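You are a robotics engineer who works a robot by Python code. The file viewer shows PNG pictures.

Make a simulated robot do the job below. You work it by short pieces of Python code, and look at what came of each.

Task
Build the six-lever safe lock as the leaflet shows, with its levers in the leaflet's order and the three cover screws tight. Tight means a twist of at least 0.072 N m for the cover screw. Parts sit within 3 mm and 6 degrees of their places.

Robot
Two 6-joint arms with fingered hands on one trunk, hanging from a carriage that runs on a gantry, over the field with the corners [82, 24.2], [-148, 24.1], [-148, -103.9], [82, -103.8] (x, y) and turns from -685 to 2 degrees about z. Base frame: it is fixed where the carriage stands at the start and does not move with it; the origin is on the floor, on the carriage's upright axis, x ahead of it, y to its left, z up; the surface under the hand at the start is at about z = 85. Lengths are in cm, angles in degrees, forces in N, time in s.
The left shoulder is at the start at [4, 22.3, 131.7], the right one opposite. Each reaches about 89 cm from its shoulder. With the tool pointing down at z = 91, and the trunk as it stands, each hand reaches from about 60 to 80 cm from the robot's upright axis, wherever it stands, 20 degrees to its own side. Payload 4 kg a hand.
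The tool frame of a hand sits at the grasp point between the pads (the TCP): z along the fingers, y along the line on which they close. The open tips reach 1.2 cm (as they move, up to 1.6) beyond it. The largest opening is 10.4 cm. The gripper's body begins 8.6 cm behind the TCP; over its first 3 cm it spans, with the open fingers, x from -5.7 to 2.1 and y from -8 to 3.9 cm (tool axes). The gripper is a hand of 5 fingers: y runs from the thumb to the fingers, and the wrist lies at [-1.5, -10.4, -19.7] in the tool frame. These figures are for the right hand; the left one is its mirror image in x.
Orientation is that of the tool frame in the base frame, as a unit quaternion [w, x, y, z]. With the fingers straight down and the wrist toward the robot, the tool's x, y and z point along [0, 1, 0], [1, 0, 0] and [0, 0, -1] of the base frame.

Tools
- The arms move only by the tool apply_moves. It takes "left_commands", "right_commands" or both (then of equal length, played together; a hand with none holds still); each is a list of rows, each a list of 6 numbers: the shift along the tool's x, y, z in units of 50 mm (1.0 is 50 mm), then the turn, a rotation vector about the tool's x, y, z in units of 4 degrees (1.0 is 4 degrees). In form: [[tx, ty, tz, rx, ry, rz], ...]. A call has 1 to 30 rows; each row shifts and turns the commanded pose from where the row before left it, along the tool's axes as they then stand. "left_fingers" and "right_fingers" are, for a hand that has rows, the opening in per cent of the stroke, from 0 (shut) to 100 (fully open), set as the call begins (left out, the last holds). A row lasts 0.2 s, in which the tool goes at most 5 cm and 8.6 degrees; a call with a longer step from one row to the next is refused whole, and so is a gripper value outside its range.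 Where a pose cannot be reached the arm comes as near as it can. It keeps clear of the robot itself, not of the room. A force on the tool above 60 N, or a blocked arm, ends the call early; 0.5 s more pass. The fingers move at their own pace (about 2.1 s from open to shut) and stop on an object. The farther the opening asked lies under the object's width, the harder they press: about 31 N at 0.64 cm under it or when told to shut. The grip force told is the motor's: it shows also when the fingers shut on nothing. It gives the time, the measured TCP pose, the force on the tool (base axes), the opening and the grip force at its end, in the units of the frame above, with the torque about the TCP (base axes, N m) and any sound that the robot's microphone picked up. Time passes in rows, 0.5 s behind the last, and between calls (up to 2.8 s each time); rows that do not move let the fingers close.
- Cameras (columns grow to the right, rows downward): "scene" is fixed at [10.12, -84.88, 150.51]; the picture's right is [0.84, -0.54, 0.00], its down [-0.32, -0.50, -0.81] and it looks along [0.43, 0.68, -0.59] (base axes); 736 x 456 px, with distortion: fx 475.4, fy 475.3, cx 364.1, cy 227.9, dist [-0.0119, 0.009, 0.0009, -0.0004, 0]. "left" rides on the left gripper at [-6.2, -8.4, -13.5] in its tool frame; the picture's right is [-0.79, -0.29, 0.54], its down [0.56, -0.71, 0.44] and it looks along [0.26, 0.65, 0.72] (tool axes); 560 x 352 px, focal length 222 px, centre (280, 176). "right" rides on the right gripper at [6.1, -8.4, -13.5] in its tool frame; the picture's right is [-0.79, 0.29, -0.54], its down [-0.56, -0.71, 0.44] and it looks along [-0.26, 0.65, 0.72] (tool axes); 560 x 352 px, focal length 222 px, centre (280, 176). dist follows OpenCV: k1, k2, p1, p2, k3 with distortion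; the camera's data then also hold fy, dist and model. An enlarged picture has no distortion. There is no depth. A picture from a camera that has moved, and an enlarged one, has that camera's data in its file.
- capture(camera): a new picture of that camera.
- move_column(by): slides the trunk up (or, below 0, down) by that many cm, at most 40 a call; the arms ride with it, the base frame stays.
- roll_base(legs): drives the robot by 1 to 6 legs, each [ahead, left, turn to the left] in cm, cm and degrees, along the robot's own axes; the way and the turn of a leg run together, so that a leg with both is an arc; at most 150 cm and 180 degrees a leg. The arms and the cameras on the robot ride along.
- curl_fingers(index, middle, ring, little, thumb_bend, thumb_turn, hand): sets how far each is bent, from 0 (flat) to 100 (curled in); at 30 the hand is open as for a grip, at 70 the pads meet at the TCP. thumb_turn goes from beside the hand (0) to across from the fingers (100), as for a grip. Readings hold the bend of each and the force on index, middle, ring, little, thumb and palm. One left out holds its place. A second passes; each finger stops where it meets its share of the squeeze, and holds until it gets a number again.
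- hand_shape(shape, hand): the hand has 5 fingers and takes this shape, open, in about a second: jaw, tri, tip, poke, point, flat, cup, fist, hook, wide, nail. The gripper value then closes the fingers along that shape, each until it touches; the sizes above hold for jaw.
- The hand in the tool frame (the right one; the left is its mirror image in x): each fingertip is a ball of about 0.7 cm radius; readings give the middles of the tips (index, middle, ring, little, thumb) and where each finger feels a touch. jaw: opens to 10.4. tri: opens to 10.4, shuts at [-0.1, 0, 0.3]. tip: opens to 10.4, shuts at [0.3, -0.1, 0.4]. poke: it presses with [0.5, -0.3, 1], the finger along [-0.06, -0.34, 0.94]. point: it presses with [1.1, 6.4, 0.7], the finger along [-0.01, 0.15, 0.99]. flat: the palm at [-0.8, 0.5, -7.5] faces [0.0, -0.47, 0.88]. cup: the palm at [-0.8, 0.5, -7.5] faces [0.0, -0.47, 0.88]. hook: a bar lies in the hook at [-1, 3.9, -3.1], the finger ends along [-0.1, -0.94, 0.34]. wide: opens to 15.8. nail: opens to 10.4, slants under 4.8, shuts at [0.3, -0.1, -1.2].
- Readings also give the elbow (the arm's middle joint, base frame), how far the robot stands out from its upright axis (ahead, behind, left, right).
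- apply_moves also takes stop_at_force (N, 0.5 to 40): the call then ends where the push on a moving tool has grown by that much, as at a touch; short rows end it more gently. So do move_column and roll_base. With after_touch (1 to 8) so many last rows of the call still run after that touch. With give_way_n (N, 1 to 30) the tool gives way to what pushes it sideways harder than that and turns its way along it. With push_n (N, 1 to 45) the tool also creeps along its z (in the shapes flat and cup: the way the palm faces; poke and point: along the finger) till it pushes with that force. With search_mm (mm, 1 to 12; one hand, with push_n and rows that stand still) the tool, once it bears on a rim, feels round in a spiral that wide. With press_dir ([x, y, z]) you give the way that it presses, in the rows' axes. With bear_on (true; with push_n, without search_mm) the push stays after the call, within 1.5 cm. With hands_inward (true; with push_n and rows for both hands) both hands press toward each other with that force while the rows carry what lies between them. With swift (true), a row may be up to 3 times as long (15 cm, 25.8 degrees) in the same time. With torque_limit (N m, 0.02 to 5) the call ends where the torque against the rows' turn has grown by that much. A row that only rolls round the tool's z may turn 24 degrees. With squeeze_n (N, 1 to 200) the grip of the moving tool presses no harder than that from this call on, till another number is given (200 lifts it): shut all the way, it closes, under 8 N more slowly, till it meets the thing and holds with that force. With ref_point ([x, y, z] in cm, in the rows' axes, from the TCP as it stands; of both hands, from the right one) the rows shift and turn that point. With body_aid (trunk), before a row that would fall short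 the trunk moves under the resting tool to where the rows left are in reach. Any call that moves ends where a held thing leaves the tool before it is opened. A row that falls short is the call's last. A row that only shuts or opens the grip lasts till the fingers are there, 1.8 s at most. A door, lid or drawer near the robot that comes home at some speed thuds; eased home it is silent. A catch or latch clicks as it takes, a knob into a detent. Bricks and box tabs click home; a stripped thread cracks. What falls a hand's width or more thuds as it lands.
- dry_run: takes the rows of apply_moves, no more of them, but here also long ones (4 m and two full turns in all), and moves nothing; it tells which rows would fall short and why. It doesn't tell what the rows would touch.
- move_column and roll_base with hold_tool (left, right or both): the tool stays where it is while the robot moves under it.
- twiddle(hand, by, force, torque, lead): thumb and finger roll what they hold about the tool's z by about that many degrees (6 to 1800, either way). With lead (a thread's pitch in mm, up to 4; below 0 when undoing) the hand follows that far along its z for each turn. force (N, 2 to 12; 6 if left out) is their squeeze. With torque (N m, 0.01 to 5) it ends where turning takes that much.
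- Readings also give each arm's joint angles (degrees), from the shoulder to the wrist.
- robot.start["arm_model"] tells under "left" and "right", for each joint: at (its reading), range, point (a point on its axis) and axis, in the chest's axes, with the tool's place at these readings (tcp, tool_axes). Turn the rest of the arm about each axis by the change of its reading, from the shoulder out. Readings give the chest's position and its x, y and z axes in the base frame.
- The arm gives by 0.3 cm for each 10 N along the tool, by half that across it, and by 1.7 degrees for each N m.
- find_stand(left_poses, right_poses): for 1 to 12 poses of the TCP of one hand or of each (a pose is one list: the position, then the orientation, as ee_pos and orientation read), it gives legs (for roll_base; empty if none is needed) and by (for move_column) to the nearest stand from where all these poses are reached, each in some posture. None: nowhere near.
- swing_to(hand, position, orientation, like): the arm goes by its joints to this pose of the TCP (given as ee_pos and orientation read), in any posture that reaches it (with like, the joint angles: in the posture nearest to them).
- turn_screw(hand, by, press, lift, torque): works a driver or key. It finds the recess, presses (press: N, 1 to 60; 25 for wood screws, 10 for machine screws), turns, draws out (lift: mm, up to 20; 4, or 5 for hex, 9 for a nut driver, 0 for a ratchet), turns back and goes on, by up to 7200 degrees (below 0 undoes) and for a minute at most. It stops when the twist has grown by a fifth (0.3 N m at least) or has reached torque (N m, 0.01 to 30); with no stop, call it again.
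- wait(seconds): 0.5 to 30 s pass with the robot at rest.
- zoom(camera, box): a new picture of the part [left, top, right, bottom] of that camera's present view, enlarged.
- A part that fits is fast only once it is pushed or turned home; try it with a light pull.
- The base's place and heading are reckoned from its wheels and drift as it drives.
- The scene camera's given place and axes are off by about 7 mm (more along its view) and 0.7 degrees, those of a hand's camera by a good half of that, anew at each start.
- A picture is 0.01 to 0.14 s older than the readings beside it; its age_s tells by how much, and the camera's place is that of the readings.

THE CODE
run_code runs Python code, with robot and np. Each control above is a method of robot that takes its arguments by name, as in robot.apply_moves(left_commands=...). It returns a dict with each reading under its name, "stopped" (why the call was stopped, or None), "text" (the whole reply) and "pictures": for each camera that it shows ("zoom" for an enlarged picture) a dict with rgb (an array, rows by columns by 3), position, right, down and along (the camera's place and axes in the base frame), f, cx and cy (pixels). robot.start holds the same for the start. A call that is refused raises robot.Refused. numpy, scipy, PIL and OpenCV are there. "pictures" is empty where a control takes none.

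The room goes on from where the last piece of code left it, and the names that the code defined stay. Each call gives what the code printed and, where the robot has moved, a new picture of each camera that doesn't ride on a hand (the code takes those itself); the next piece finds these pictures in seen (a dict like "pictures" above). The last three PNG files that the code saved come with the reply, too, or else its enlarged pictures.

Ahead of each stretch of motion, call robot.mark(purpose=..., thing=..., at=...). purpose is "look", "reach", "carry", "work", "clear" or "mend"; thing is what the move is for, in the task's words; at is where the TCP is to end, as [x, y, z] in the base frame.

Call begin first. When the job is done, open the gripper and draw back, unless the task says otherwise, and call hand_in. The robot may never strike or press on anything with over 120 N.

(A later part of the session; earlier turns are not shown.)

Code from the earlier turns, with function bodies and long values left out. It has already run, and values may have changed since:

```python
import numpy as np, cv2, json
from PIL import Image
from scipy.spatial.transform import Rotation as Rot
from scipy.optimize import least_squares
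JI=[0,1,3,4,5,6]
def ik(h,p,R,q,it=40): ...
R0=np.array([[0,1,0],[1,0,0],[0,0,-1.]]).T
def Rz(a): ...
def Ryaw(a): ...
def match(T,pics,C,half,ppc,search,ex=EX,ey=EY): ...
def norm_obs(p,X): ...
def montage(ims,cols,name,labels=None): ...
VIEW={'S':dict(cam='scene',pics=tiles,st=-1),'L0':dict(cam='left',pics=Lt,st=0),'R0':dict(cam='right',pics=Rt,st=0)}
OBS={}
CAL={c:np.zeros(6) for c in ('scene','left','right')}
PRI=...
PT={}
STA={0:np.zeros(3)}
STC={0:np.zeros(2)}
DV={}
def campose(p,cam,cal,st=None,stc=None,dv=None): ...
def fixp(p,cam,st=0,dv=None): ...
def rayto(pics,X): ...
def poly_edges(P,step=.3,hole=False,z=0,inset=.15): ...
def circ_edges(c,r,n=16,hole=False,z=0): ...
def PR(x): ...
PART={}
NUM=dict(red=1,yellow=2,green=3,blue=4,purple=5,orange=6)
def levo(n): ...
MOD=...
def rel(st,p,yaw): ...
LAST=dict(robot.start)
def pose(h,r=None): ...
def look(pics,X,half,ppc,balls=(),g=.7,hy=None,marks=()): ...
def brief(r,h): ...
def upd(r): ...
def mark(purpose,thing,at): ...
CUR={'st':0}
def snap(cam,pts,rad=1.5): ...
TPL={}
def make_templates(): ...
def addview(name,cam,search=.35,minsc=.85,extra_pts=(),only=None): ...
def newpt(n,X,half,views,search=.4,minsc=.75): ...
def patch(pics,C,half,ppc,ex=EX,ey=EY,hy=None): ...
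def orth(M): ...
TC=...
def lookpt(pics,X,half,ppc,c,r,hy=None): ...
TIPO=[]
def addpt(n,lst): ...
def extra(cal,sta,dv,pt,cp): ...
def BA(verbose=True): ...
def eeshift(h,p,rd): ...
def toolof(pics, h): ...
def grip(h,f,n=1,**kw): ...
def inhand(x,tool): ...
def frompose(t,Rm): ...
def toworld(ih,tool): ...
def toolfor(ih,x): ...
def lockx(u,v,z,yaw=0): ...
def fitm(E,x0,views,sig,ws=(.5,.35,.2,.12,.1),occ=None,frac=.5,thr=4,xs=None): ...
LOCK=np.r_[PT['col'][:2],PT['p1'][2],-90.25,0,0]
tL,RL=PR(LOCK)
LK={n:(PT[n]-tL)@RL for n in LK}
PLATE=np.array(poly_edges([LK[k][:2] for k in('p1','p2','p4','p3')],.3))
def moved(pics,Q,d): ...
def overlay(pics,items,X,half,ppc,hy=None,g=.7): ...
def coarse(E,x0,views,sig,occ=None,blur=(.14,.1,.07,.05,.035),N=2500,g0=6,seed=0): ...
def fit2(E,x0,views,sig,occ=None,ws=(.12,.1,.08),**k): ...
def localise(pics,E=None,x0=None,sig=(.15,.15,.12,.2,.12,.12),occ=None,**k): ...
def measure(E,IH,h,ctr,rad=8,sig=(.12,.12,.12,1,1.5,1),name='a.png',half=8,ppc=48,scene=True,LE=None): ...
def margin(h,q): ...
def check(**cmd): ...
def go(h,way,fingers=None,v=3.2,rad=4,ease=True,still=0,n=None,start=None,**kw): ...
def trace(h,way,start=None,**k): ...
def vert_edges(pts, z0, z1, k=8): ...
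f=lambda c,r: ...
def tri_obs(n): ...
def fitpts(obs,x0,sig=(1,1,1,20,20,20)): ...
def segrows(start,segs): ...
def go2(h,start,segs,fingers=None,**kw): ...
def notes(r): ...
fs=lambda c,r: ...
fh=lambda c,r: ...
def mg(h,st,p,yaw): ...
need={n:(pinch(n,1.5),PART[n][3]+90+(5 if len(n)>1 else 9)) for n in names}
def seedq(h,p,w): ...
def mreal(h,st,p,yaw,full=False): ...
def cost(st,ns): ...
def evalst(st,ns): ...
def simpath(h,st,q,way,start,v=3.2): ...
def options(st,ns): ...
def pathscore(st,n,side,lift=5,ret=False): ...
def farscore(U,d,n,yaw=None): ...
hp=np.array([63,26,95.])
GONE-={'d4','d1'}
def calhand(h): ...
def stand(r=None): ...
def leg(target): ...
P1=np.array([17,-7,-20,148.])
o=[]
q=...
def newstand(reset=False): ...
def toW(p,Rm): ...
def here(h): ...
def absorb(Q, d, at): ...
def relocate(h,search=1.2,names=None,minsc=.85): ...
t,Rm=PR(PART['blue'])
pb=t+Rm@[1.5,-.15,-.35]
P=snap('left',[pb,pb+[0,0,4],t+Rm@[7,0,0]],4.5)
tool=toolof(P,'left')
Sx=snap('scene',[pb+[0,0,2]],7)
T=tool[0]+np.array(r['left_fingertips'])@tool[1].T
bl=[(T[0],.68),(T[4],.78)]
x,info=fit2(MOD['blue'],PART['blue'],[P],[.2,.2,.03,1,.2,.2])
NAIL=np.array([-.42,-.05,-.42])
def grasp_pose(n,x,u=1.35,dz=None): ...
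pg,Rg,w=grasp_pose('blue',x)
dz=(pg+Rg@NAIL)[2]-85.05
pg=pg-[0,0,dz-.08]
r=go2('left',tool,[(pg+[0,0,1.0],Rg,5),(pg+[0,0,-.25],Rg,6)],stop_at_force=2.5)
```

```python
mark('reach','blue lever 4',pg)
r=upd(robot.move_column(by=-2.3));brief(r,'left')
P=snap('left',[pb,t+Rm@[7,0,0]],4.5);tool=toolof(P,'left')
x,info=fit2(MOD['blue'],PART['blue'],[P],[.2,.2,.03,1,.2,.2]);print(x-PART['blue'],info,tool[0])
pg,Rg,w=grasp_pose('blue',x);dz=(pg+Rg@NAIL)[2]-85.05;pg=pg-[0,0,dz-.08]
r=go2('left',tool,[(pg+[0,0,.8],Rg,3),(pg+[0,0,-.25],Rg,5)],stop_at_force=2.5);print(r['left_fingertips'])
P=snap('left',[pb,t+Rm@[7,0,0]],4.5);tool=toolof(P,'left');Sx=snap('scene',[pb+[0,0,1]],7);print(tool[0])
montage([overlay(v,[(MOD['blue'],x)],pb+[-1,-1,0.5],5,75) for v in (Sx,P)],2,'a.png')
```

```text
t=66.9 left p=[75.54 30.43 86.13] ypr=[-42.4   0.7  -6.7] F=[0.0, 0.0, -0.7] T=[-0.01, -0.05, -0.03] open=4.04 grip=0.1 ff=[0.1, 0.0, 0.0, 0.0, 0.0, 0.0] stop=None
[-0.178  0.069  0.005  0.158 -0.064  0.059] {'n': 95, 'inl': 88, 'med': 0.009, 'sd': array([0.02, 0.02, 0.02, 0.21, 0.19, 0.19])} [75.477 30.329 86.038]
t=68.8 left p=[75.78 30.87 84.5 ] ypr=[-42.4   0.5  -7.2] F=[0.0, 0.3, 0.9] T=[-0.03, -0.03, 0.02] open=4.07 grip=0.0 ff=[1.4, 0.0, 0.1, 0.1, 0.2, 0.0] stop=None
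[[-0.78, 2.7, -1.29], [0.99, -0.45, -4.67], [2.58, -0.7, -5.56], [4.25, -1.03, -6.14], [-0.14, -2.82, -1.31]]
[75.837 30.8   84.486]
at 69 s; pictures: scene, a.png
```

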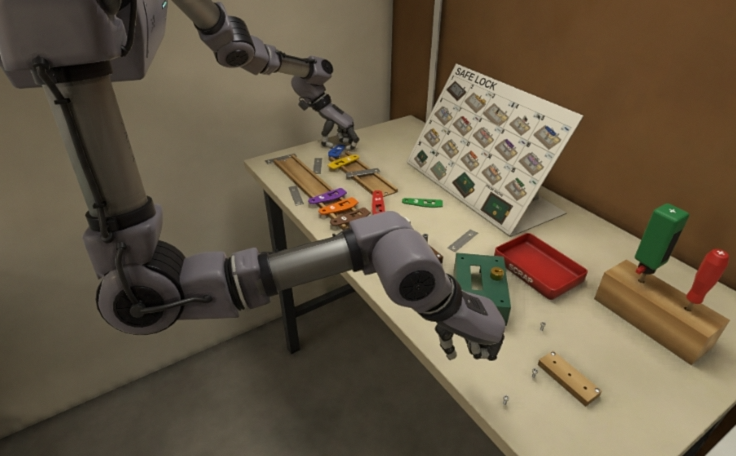

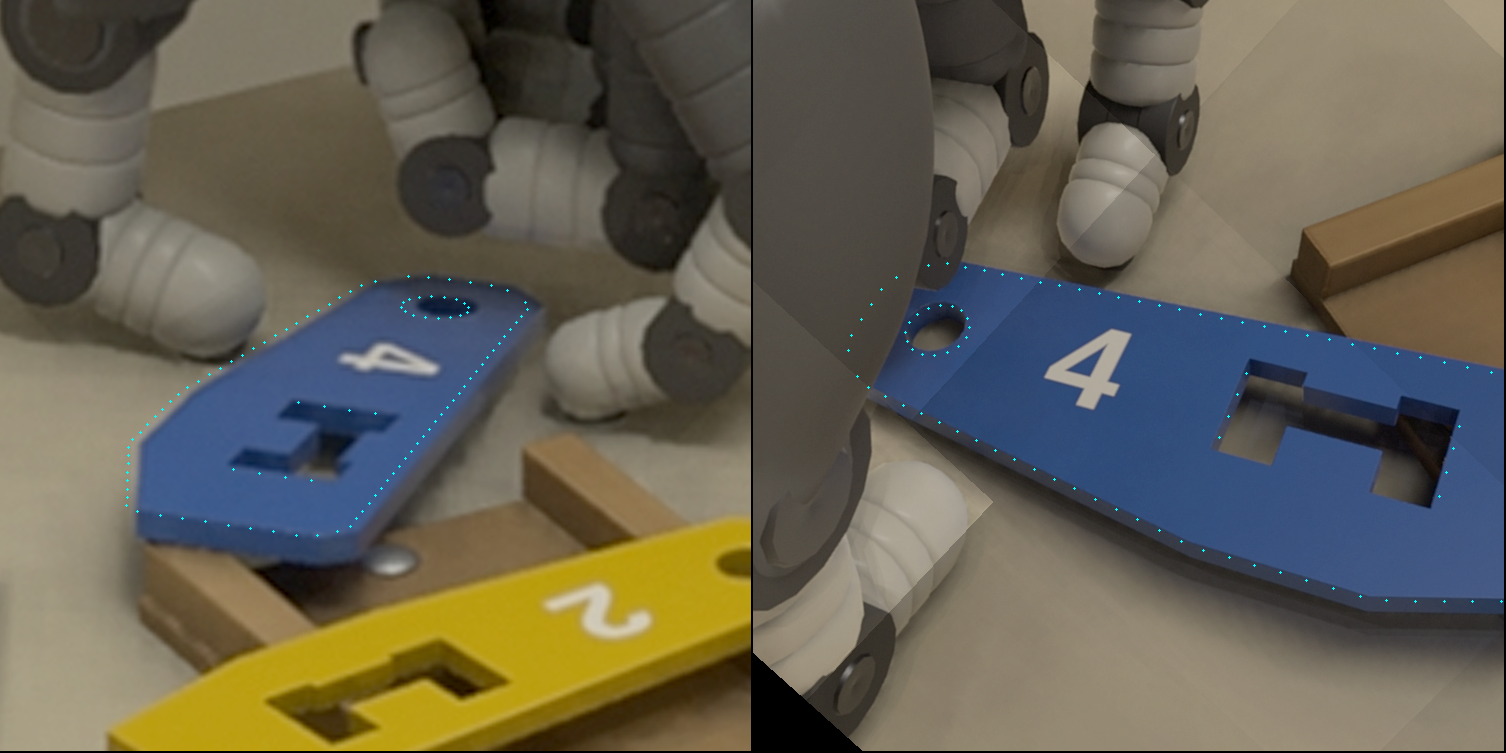

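```python
mark('reach','blue lever 4',pg)
r=grip('left',0,n=1,squeeze_n=6,push_n=3);print(notes(r))
P=snap('left',[pb,t+Rm@[7,0,0]],4.5);tool=toolof(P,'left');Sx=snap('scene',[pb+[0,0,1]],7);print(tool[0])
x2,info=fit2(MOD['blue'],x,[P],[.3,.3,.1,4,1.5,2]);print(x,x2,info);IH=inhand(x2,tool);print(IH)
montage([overlay(v,[(MOD['blue'],x2)],pb+[-1,-1,0.5],5,75) for v in (Sx,P)],2,'a.png')
```

```text
t=69.7 left p=[75.92 30.78 84.48] ypr=[-42.4   0.6  -7.1] F=[-0.1, 0.0, 4.1] T=[0.02, 0.04, 0.03] open=2.75 grip=2.4 ff=[2.1, 0.0, 0.0, 0.0, 3.0, 0.0] stop=None
tips [[-0.81, 1.85, -1.2], [0.99, -0.45, -4.67], [2.58, -0.7, -5.56], [4.25, -1.03, -6.14], [-0.11, -2.21, -1.26]]
[]
[75.812 30.937 84.327]
[  76.674   31.388   85.558 -136.873   -7.016   -0.186] [  76.446   31.674   85.543 -135.664   -7.393    0.145] {'n': 96, 'inl': 87, 'med': 0.007, 'sd': array([0.03, 0.02, 0.04, 0.51, 0.7 , 0.64])}
(array([ 0.807, -0.041, -1.33 ]), array([[-0.998, -0.06 ,  0.   ],
       [-0.06 ,  0.998, -0.006],
       [ 0.   , -0.006, -1.   ]]))
at 70 s; pictures: scene, a.png
```

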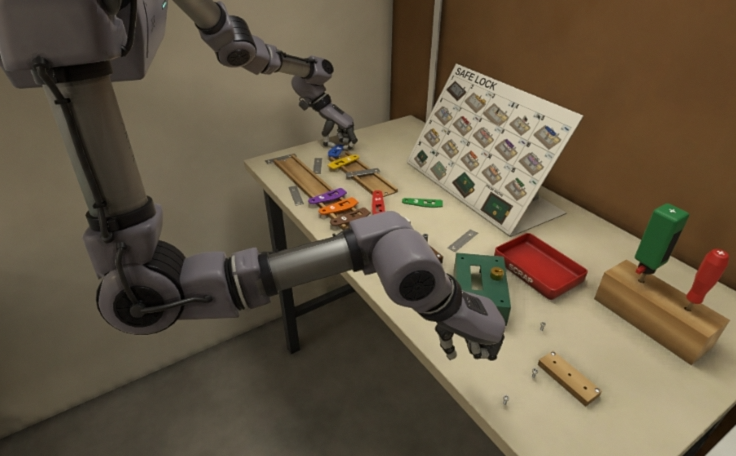

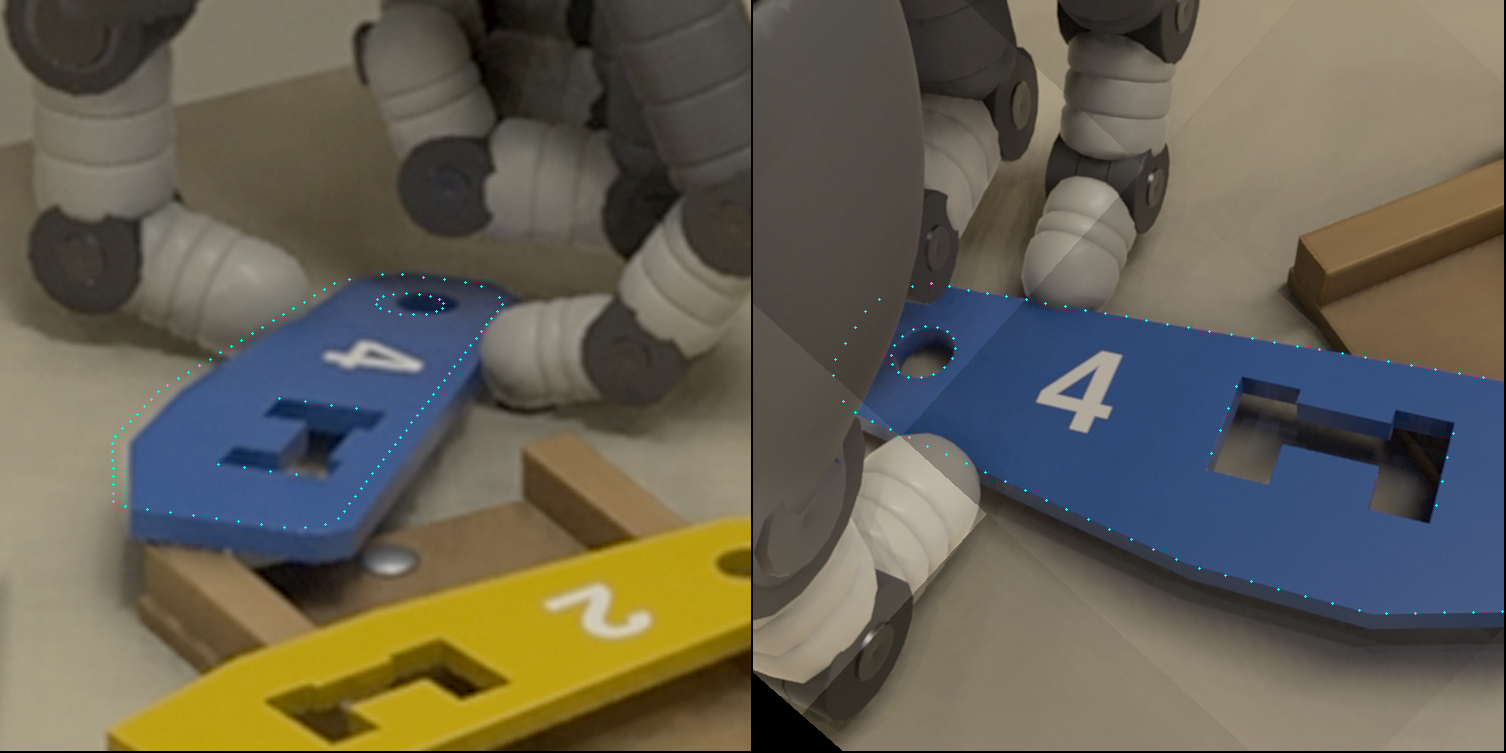

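```python
mark('carry','blue lever 4',tool[0]+[0,0,2.4])
r=go2('left',tool,[(tool[0],tool[1],3),(tool[0]+[0,0,2.4],tool[1],3)],fingers=0,squeeze_n=14);print(r['left_fingertips'])
P=snap('left',[pb+[0,0,2.4],t+Rm@[7,0,2.4]],4.5);tool=toolof(P,'left');Sx=snap('scene',[pb+[0,0,2]],7);print(tool[0])
x2,info=fit2(MOD['blue'],toworld(IH,tool),[P],[.2,.2,.15,3,6,3]);print(x2,info);IH2=inhand(x2,tool);print(IH2)
montage([overlay(v,[(MOD['blue'],x2)],pb+[-1,-1,2],5,75) for v in (Sx,P)],2,'a.png')
```

```text
t=71.4 left p=[75.76 30.97 86.87] ypr=[-42.2   0.7  -7.2] F=[0.0, 0.1, -0.5] T=[0.03, 0.01, 0.0] open=1.96 grip=12.0 ff=[9.9, 0.0, 0.0, 0.0, 11.3, 0.0] stop=None
[[-0.63, 1.42, -1.3], [0.98, -0.17, -5.89], [2.62, -0.53, -6.46], [4.34, -0.88, -7.03], [0.13, -1.97, -1.17]]
[75.804 30.789 86.697]
[  76.305   31.622   87.784 -138.566   -8.359   10.987] {'n': 97, 'inl': 90, 'med': 0.014, 'sd': array([0.03, 0.02, 0.05, 0.65, 0.96, 1.46])}
(array([ 0.807, -0.2  , -1.197]), array([[-0.994, -0.103,  0.038],
       [-0.109,  0.977, -0.182],
       [-0.018, -0.185, -0.983]]))
at 71 s; pictures: scene, a.png
```

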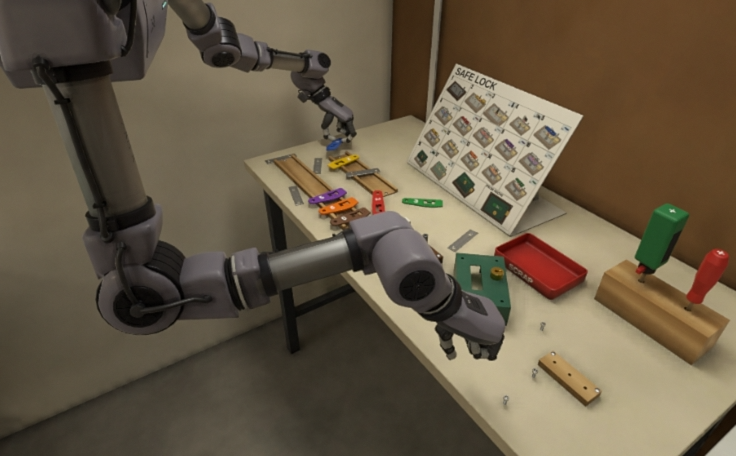

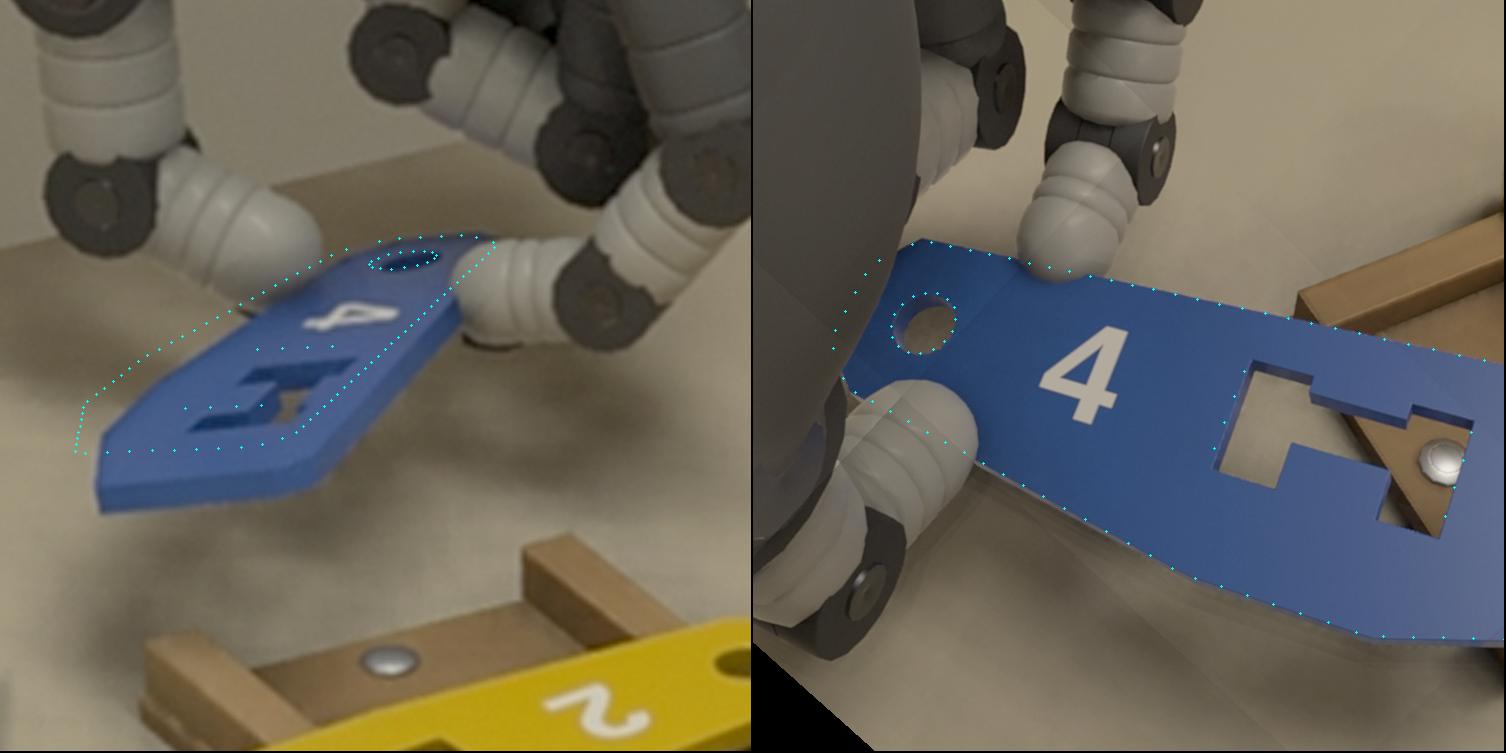

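```python
x3,info=fit2(MOD['blue'],x2,[P,Sx],[.2,.2,.15,2,3,3]);print(x3,info);IH=inhand(x3,tool);print(IH)
montage([overlay(v,[(MOD['blue'],x3)],pb+[-1,-1,2],5,75) for v in (Sx,P)],2,'a.png')
U_=np.array([10,-24,-35,148.])
def viadrive(pose_,U,F):
    # world pose at stand F that becomes pose_ once the robot has driven to U
    Q=Rz(F[2]-U[2]);return np.r_[F[:2],0]+Q@(pose_[0]-np.r_[U[:2],0]),Q@pose_[1]
def standW():
    s=stand();p,Rm=toW(np.r_[s[:2],s[3]],Rz(s[2]));return np.array([p[0],p[1],np.degrees(np.arctan2(Rm[1,0],Rm[0,0])),s[3]])
hov=toolfor(IH,lockx(-.03,.02,4+1.6+.35));print(hov[0],Rot.from_matrix(hov[1]@R0.T).as_euler('ZYX',degrees=True))
for cz in (145.8,148):
    U2=np.r_[U_[:3],cz];pr=Rz(35)@(hov[0]-np.r_[U2[:2],cz]);q,e=ik('left',pr,Rz(35)@hov[1],seedq('left',pr,42));print(q,margin('left',q),e)
tp_=viadrive(hov,U_,standW());print(tp_[0],trace('left',[(tool[0]+[0,0,4],tool[1]),tp_],start=tool))
```

```text
[  76.352   31.614   87.713 -137.197   -6.482   13.822] {'n': 193, 'inl': 158, 'med': 0.027, 'sd': array([0.01, 0.01, 0.01, 0.14, 0.07, 0.25])}
(array([ 0.842, -0.159, -1.131]), array([[-0.996, -0.086,  0.006],
       [-0.085,  0.968, -0.237],
       [ 0.015, -0.236, -0.972]]))
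[ 61.47  -15.89   92.224] [ 4.783 13.698  0.357]
[ -9.734  10.785 105.822  -5.407 -78.888  43.323] 20.78548254642895 8.948602430289028e-05
[ -9.689  10.027 101.784  -6.198 -74.881  43.532] 20.026994609066186 0.014383336373577799
[64.585 13.959 92.224] ([52.5, 55.1, 55.6, 53.8, 50.7, 46.7, 42.0, 36.8, 31.4, 26.0, 22.4, 20.7], array([ -9.703,  10.667, 105.665,  -5.498, -78.737,  43.258]))
at 71 s; pictures: a.png
```

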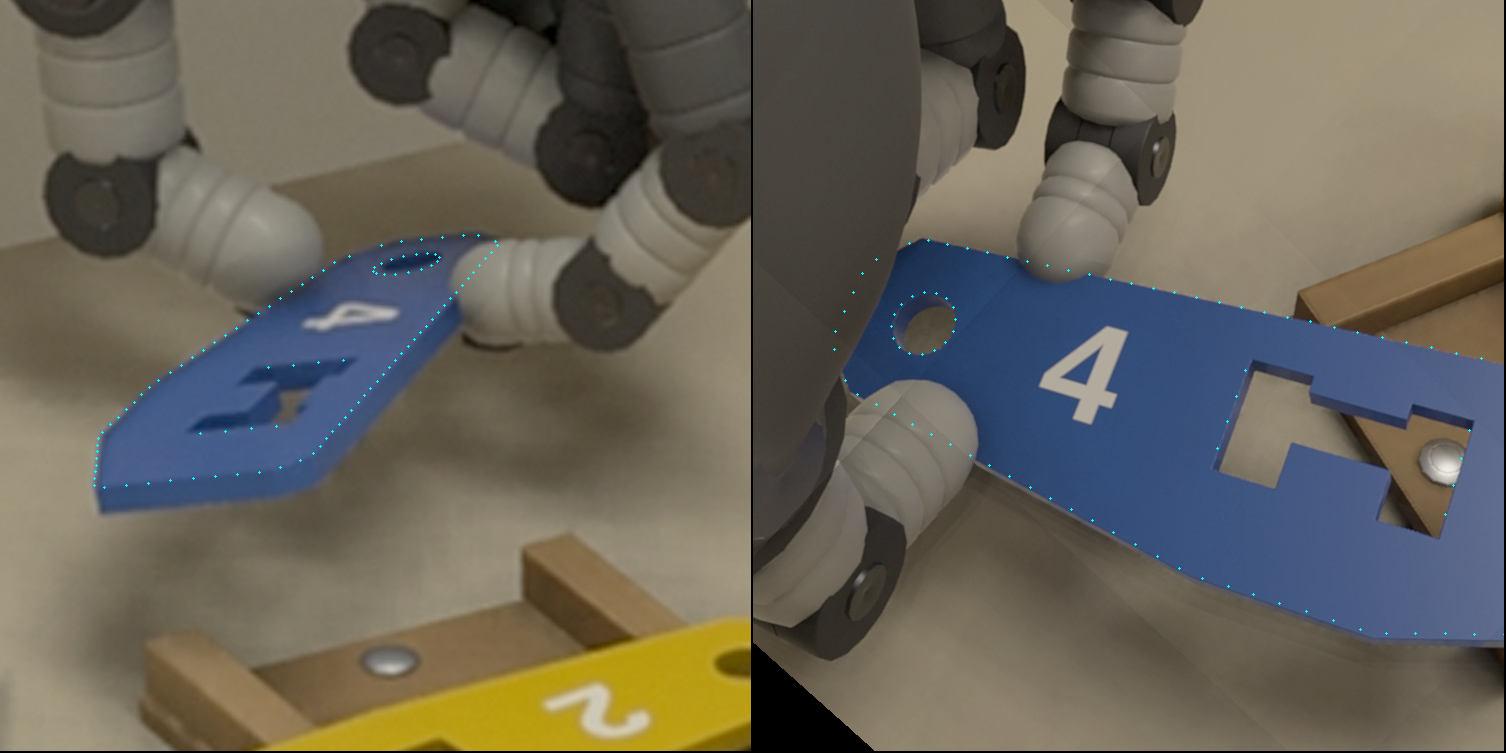

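```python
U_=np.array([10,-24,-35,145.8])
def drive(target,**kw):
    # target stand in the world frame
    sw=standW();s=stand();Q=Rz(s[2]-sw[2])[:2,:2];tg=np.r_[s[:2]+Q@(np.array(target[:2])-sw[:2]),s[2]+target[2]-sw[2]]
    r=upd(robot.roll_base(legs=[leg(tg)],**kw));newstand();print('drive',standW(),r['stopped'],notes(r));return r
mark('carry','blue lever 4',hov[0])
r=go('left',[(tool[0]+[0,0,4],tool[1]),tp_],start=tool,v=2.8)
r=drive(U_);brief(r,'left');print(r['left_fingertips'])
LOCKE2=np.vstack([PLATE[(PLATE[:,0]<11.7)|(np.abs(PLATE[:,1])>3)]]+[np.array(circ_edges(LK[n][:2],.59,24,z=LK[n][2])+circ_edges(LK[n][:2],.26,16,True,z=LK[n][2])) for n in('postA','postB','postC')]+[np.array(poly_edges([(10.62,1.39),(13.92,1.39),(13.92,-1.33),(10.62,-1.33)],.3,z=1.95))])
def measure(n,IH,h='left',sig=(.15,.15,.12,1.5,2,2.5),lsig=(.15,.15,.12,.2,.12,.12),scene=True,name='a.png',E=None):
    E=MOD[n] if E is None else E
    ctr=tL+RL@[5,0,3.6];P=snap(h,[tL+RL@[u,v,z] for u in(0,4,8,12) for v in(-4,2) for z in(0,4)],2.5);Sx=snap('scene',[ctr],9)
    tool0=toolof(P,h);P,Q,d=localise(P,LOCKE2,sig=lsig);tool=toolof(P,h)
    if max(lsig[:2])>.2:absorb(Q,d,tool0[0])
    x,info=fit2(E,toworld(IH,tool),[P,Sx] if scene else [P],sig);t,Rm=PR(x)
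    print('hole',((t-tL)@RL).round(2),'stump hole',((t+Rm@[6.77,0,0]-tL)@RL).round(2),'ypr',(x[3:]-[LOCK[3],0,0]).round(1),info)
    montage([overlay(v,[(LOCKE2,LOCK),(E,x)],ctr,7,55) for v in (Sx,P)],2,name)
    return x,tool,P,Sx
x,tool,P,Sx=measure('blue',IH,lsig=(.5,.5,.12,.4,.12,.12))
```

```text
t=74.5 left p=[64.7  14.09 92.19] ypr=[19.6 13.8  1. ] F=[-0.6, -1.0, -0.6] T=[-0.01, 0.04, -0.01] open=1.87 grip=14.2 ff=[12.8, 0.1, 0.0, 0.0, 12.2, 0.0] stop=None

drive [ 10.146 -23.773 -34.872 145.79 ] None []
t=76.3 left p=[ 62.09 -15.48  92.49] ypr=[ 5.4 13.2  0.9] F=[7.5, 4.6, 3.2] T=[-0.03, -0.19, 0.27] open=1.51 grip=14.1 ff=[22.0, 0.1, 0.0, 0.0, 14.8, 0.1] stop=None
[[-0.63, 1.03, -1.47], [0.98, -0.17, -5.89], [2.68, -0.48, -6.59], [4.28, -0.65, -7.11], [-0.2, -1.59, -1.21]]
localise [ 0.021  0.113  0.002 -0.108  0.06   0.032] {'n': 267, 'inl': 227, 'med': 0.013, 'sd': array([0.01, 0.01, 0.02, 0.06, 0.1 , 0.09])}
hole [-0.02  0.82  6.28] stump hole [6.73 0.93 5.91] ypr [ 0.9  3.1 -1.3] {'n': 117, 'inl': 87, 'med': 0.026, 'sd': array([0.03, 0.02, 0.03, 0.27, 0.28, 0.56])}
at 76 s; pictures: scene, a.png
```

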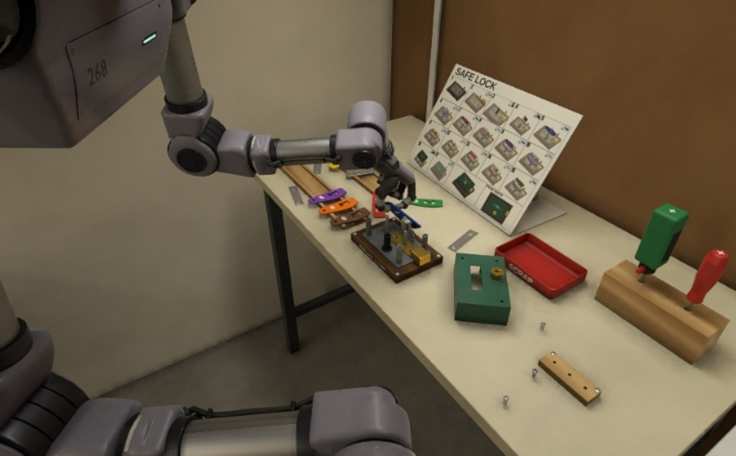

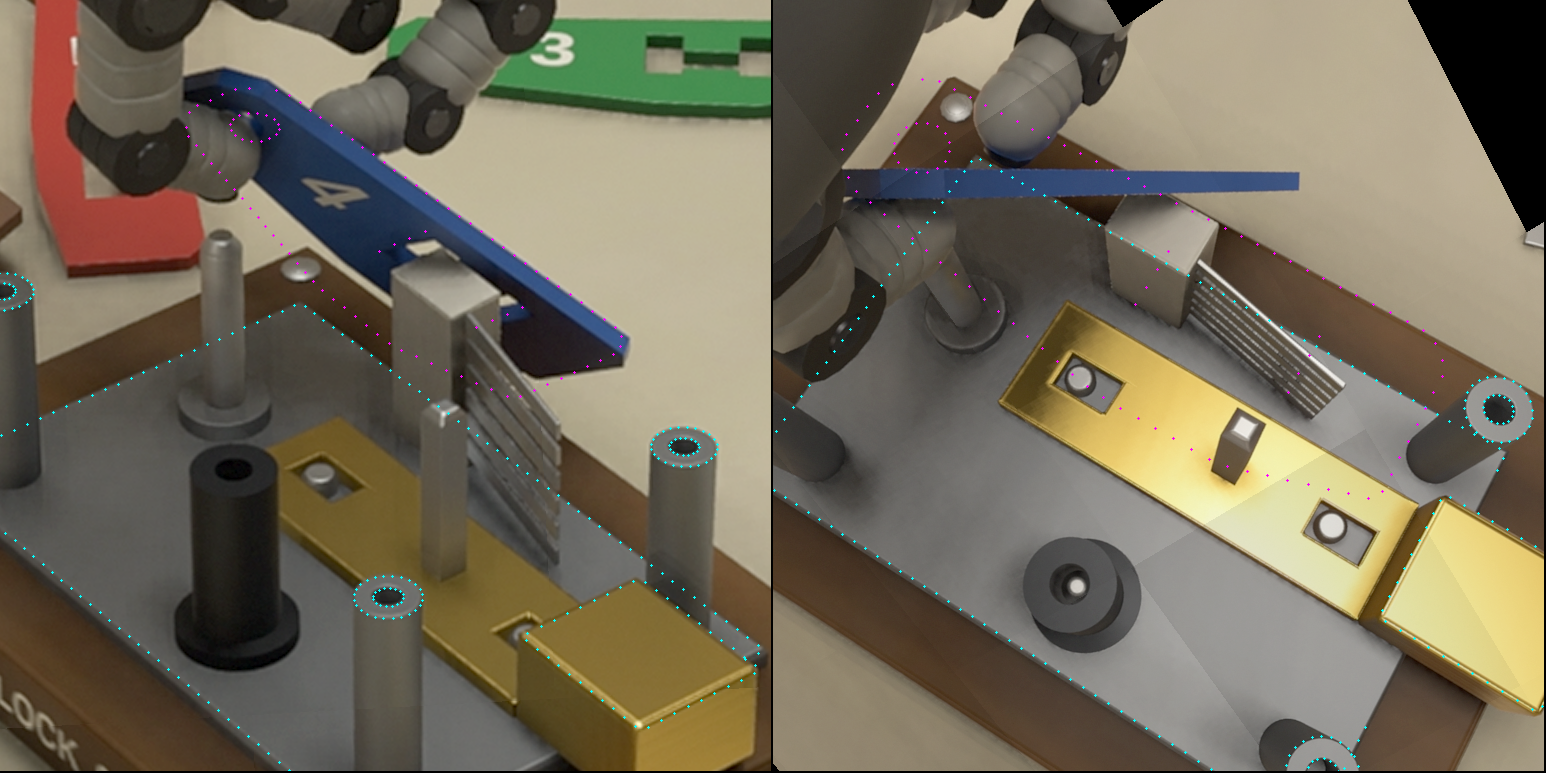

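```python
ctr=tL+RL@[5,0,3.6];fs=lambda c,r:rayto(Sx,lookpt(Sx,ctr,7,55,c,r));fh=lambda c,r:rayto(P,lookpt(P,ctr,7,55,c-773,r))
obs=[((8.7,1.52,0),fs(612,346)),((9.14,1.12,0),fs(621,365)),((9.14,-1.32,0),fs(536,377)),((0,0,0),fs(258,127)),((2.35,0,0),fs(335,194)),((-.6,1.17,0),fs(222,79)),((8.7,1.52,0),fh(1285,190))]
xx,e=fitpts(obs,np.r_[tL+RL@[0,.8,6],-65,0,45],(1,1,1,30,20,30));print(xx,e)
x,info=fit2(MOD['blue'],xx,[Sx],[.1,.1,.1,1,1,2]);t,Rm=PR(x);print(x,info)
print([((t+Rm@[u,v,-.17]-tL)@RL).round(2).tolist() for u,v in levo('blue')])
T=tool[0]+np.array(LAST['left_fingertips'])@tool[1].T;print('tips in lever frame',(T[0]-t)@Rm,(T[4]-t)@Rm)
c2=tL+RL@[3,1.5,4.8]
Sx=snap('scene',[c2],7);P2=snap('left',[c2,c2+[0,3,0],c2+[0,-4,0]],4)
Image.fromarray(overlay(Sx,[(MOD['blue'],x)],c2,6,100,hy=4.5)).save('a.png');Image.fromarray(look(P2,c2,6,100,hy=4.5)).save('b.png')
```

```text
[ 64.172 -11.889  91.524 -80.261  10.976 -20.207] [0.042 0.053 0.223 0.497 0.346 0.592 0.065]
[ 64.262 -11.98   91.489 -81.1    10.675 -18.589] {'n': 84, 'inl': 65, 'med': 0.018, 'sd': array([0.05, 0.07, 0.06, 0.4 , 0.36, 0.23])}
[[-4.39, 3.07, 3.94], [-3.96, 3.69, 3.66], [4.99, 5.46, 1.83], [5.5, 5.16, 1.87], [6.01, 2.9, 2.64], [3.87, 1.81, 3.32], [1.74, 1.46, 3.73], [-3.47, 1.52, 4.39], [-4.14, 1.96, 4.32]]
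tips in lever frame [ 3.415 -2.304  2.386] [ 2.771 -4.822  1.783]
at 76 s; pictures: a.png, b.png
```

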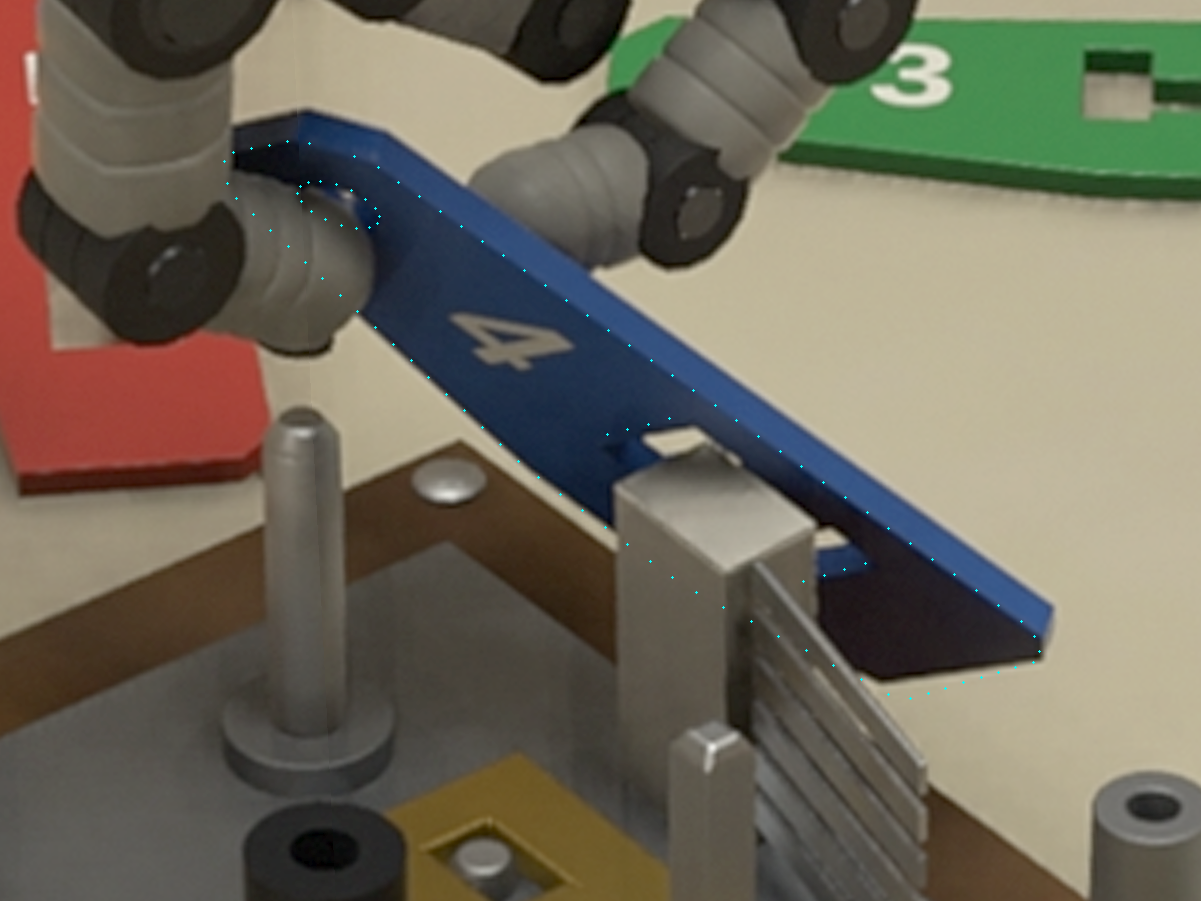

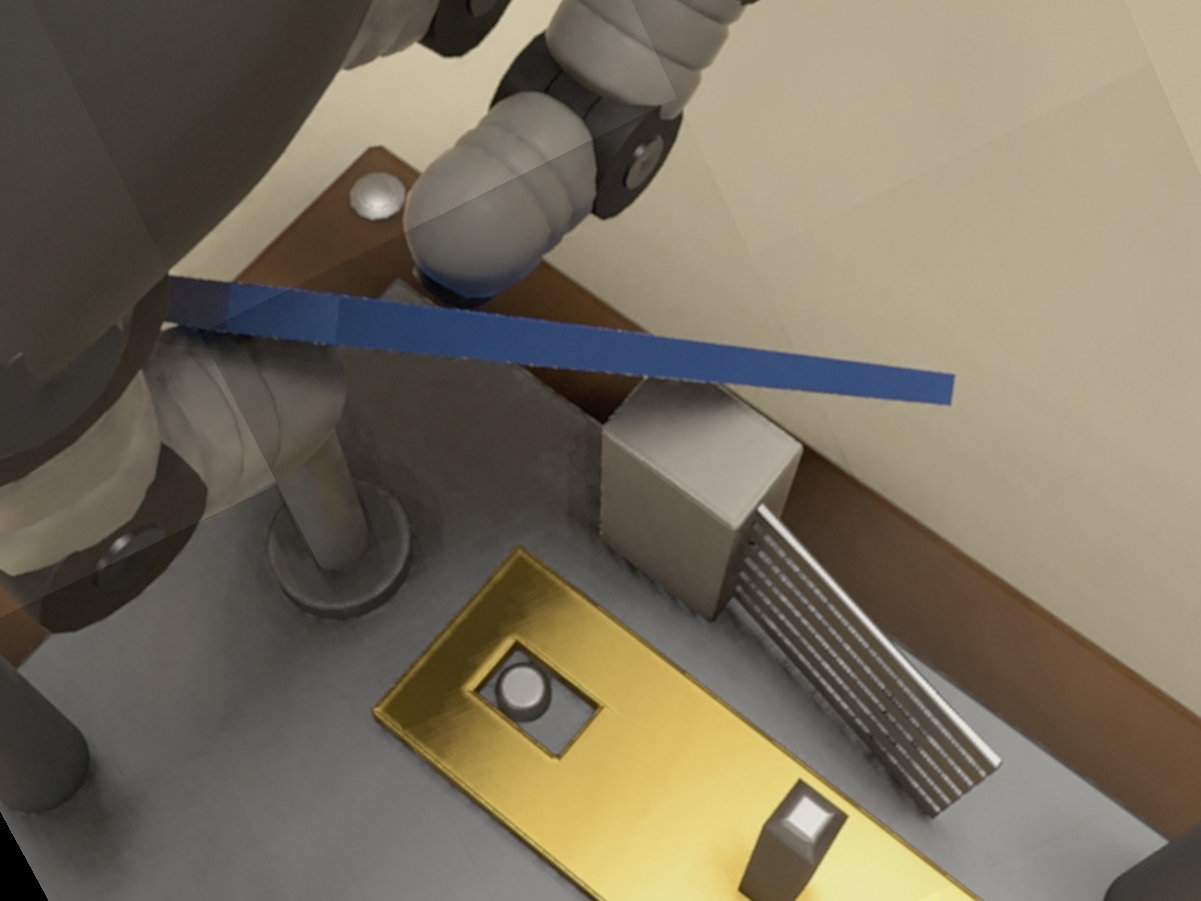

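```python
P2=moved(P2,np.eye(3),P[0]['position']-P2[0]['position'])
fs=lambda c,r:rayto(Sx,lookpt(Sx,c2,6,100,c,r,4.5));fh=lambda c,r:rayto(P2,lookpt(P2,c2,6,100,c,r,4.5))
obs=[((9.14,1.12,0),fs(1043,657)),((9.14,-1.32,0),fs(878,680)),((-.6,1.17,0),fs(378,168)),((-1.17,.6,0),fs(302,142)),((2.35,0,0),fs(510,342)),((8.7,1.52,-.35),fs(1052,607)),((-.6,1.17,-.35),fs(385,133)),((8.7,1.52,0),fh(951,404)),((8.7,1.52,-.35),fh(955,375))]
for r0 in (60,100,130):
    xx,e=fitpts(obs,np.r_[tL+RL@[0,.8,6],-65,10,r0],(2,2,2,40,40,60));print(xx,e)
x=xx;t,Rm=PR(x)
print([((t+Rm@[u,v,0]-tL)@RL).round(2).tolist() for u,v in levo('blue')])
print('tips in lever frame',(T[0]-t)@Rm,(T[4]-t)@Rm,'block corner',(tL+RL@[2.5,3.3,3.88]-t)@Rm, 'normal',Rm[:,2])
montage([overlay(v,[(MOD['blue'],x)],c2,6,62,hy=4.5) for v in (Sx,P2)],2,'a.png')
```

```text
[ 64.462 -11.857  91.292 -82.501   8.237  -5.948] [0.33  0.281 0.238 0.103 0.222 0.187 0.434 0.244 0.284]
[ 64.462 -11.857  91.292 -82.501   8.237  -5.941] [0.33  0.281 0.238 0.103 0.222 0.187 0.433 0.244 0.284]
[ 64.462 -11.857  91.292 -82.501   8.237  -5.936] [0.33  0.281 0.238 0.103 0.222 0.187 0.433 0.244 0.284]
[[-4.47, 3.39, 3.98], [-4.0, 4.02, 3.84], [5.07, 5.61, 2.47], [5.56, 5.27, 2.45], [5.92, 2.87, 2.7], [3.71, 1.79, 3.12], [1.56, 1.5, 3.44], [-3.65, 1.72, 4.08], [-4.29, 2.21, 4.11]]
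tips in lever frame [ 3.64  -1.85   2.886] [ 3.069 -4.456  2.883] block corner [ 5.669 -0.512  0.775] normal [ 0.121 -0.128  0.984]
at 76 s; pictures: a.png
```

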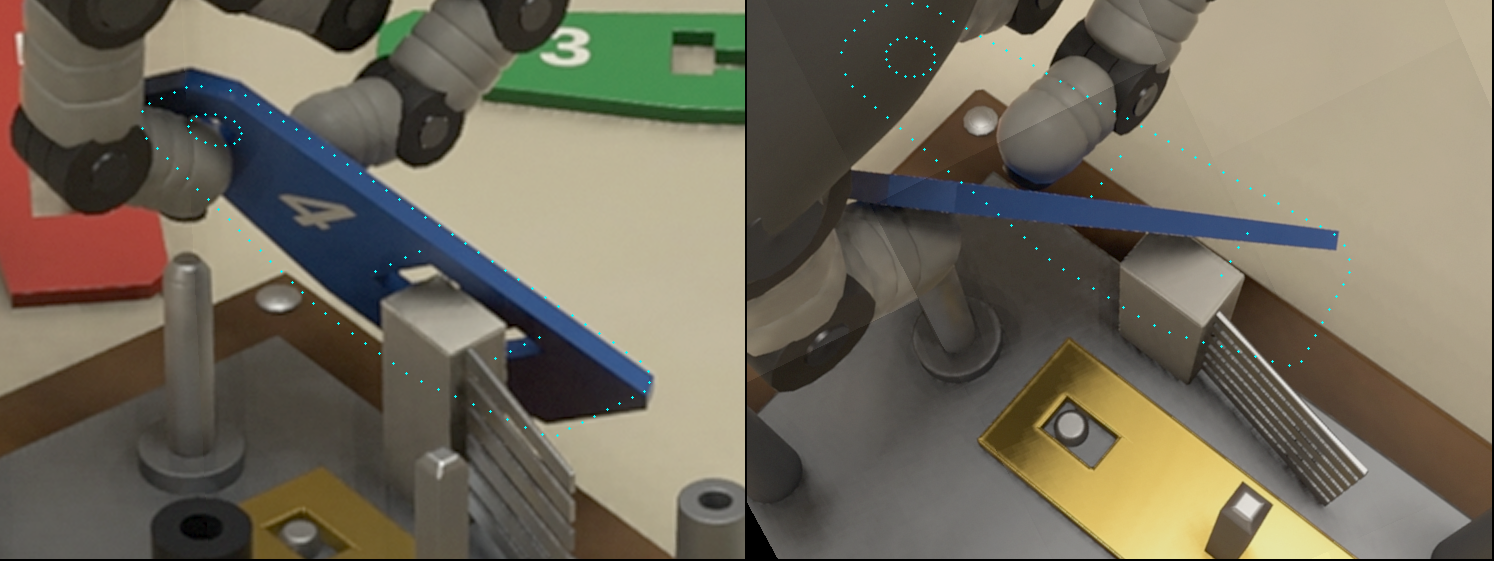

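```python
oc=P2[0]['position'];r1=fh(232,333);r2=fh(951,404)
def res(x):
    t,Rm=PR(x);r=[np.cross(t+Rm@np.array(m)-o,d)/.05 for m,(o,d) in obs[:7]]
    return np.concatenate(r+[[((oc-t)@Rm)[2]/.3+.5,(r1[1]@Rm[:,2])/.01,(r2[1]@Rm[:,2])/.01]])
for r0 in (90,130):
    s=least_squares(res,np.r_[tL+RL@[0,.8,6],-65,20,r0]);print(s.x,np.round(s.fun,1))
x=s.x;t,Rm=PR(x)
print([((t+Rm@[u,v,0]-tL)@RL).round(2).tolist() for u,v in levo('blue')])
print('tips in lever frame',(T[0]-t)@Rm,(T[4]-t)@Rm,'block corner',(tL+RL@[2.5,3.3,3.88]-t)@Rm, 'normal',Rm[:,2])
montage([overlay(v,[(MOD['blue'],x)],c2,6,62,hy=4.5) for v in (Sx,P2)],2,'a.png')
```

```text
[ 61.167 -16.307  94.823 -26.284  45.123 130.502] [-0.  -0.2 -0.2  1.4 -0.8  0.4 -0.4  0.3  0.   0.3 -0.5 -0.4 -0.8  0.6  0.  -1.   0.5 -0.5  0.6  0.1  0.7 -0.1  0.3  0.5]
[ 61.167 -16.307  94.823 -26.284  45.123 130.502] [-0.  -0.2 -0.2  1.4 -0.8  0.4 -0.4  0.3  0.   0.3 -0.5 -0.4 -0.8  0.6  0.  -1.   0.5 -0.5  0.6  0.1  0.7 -0.1  0.3  0.5]
[[1.36, -0.94, 8.56], [2.0, -0.47, 8.46], [5.17, 5.5, 2.06], [4.98, 5.7, 1.53], [2.98, 5.21, 0.22], [1.6, 3.55, 1.49], [0.92, 2.16, 3.04], [0.08, -0.94, 7.21], [0.38, -1.18, 7.92]]
tips in lever frame [ 2.1   -0.299 -1.366] [ 0.128 -0.781  0.365] block corner [ 5.19  -0.13  -0.479] normal [-0.749 -0.478 -0.458]
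at 76 s; pictures: a.png
```

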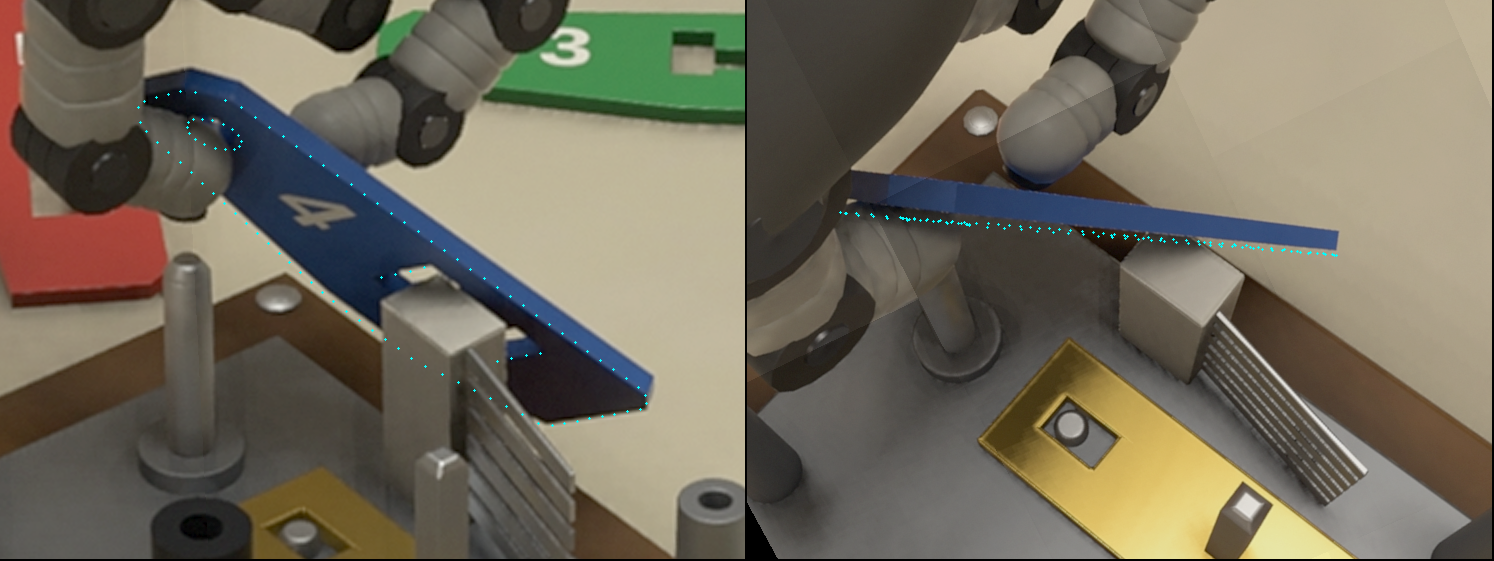

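```python
mark('mend','blue lever 4',tool[0]+[3.2,1,.7])
tool=here('left')
r=go2('left',tool,[(tool[0]+[1.5,.7,.25],tool[1],7)],fingers=0,squeeze_n=10);print(r['left_fingertips'])
def pics2(c,half=6,ppc=62,h='left',name='a.png',hy=None):
    Sx=snap('scene',[c],half*1.2);P=snap(h,[c,c+[0,half/2,0],c+[0,-half/2,0]],half*.8)
    montage([look(v,c,half,ppc,hy=hy) for v in (Sx,P)],2,name);return Sx,P
Sx,P=pics2(c2+[1.5,0,0])
```

```text
t=78.1 left p=[ 63.41 -14.99  92.75] ypr=[ 5.6 13.1  0.9] F=[1.6, 1.0, 0.2] T=[-0.02, -0.04, 0.09] open=0.96 grip=10.2 ff=[8.0, 0.0, 0.0, 0.1, 5.6, 0.0] stop=None
[[-0.76, 0.8, -1.3], [0.98, -0.17, -5.89], [2.68, -0.48, -6.59], [4.28, -0.65, -7.11], [-0.03, -1.28, -1.34]]
at 78 s; pictures: scene, a.png
```

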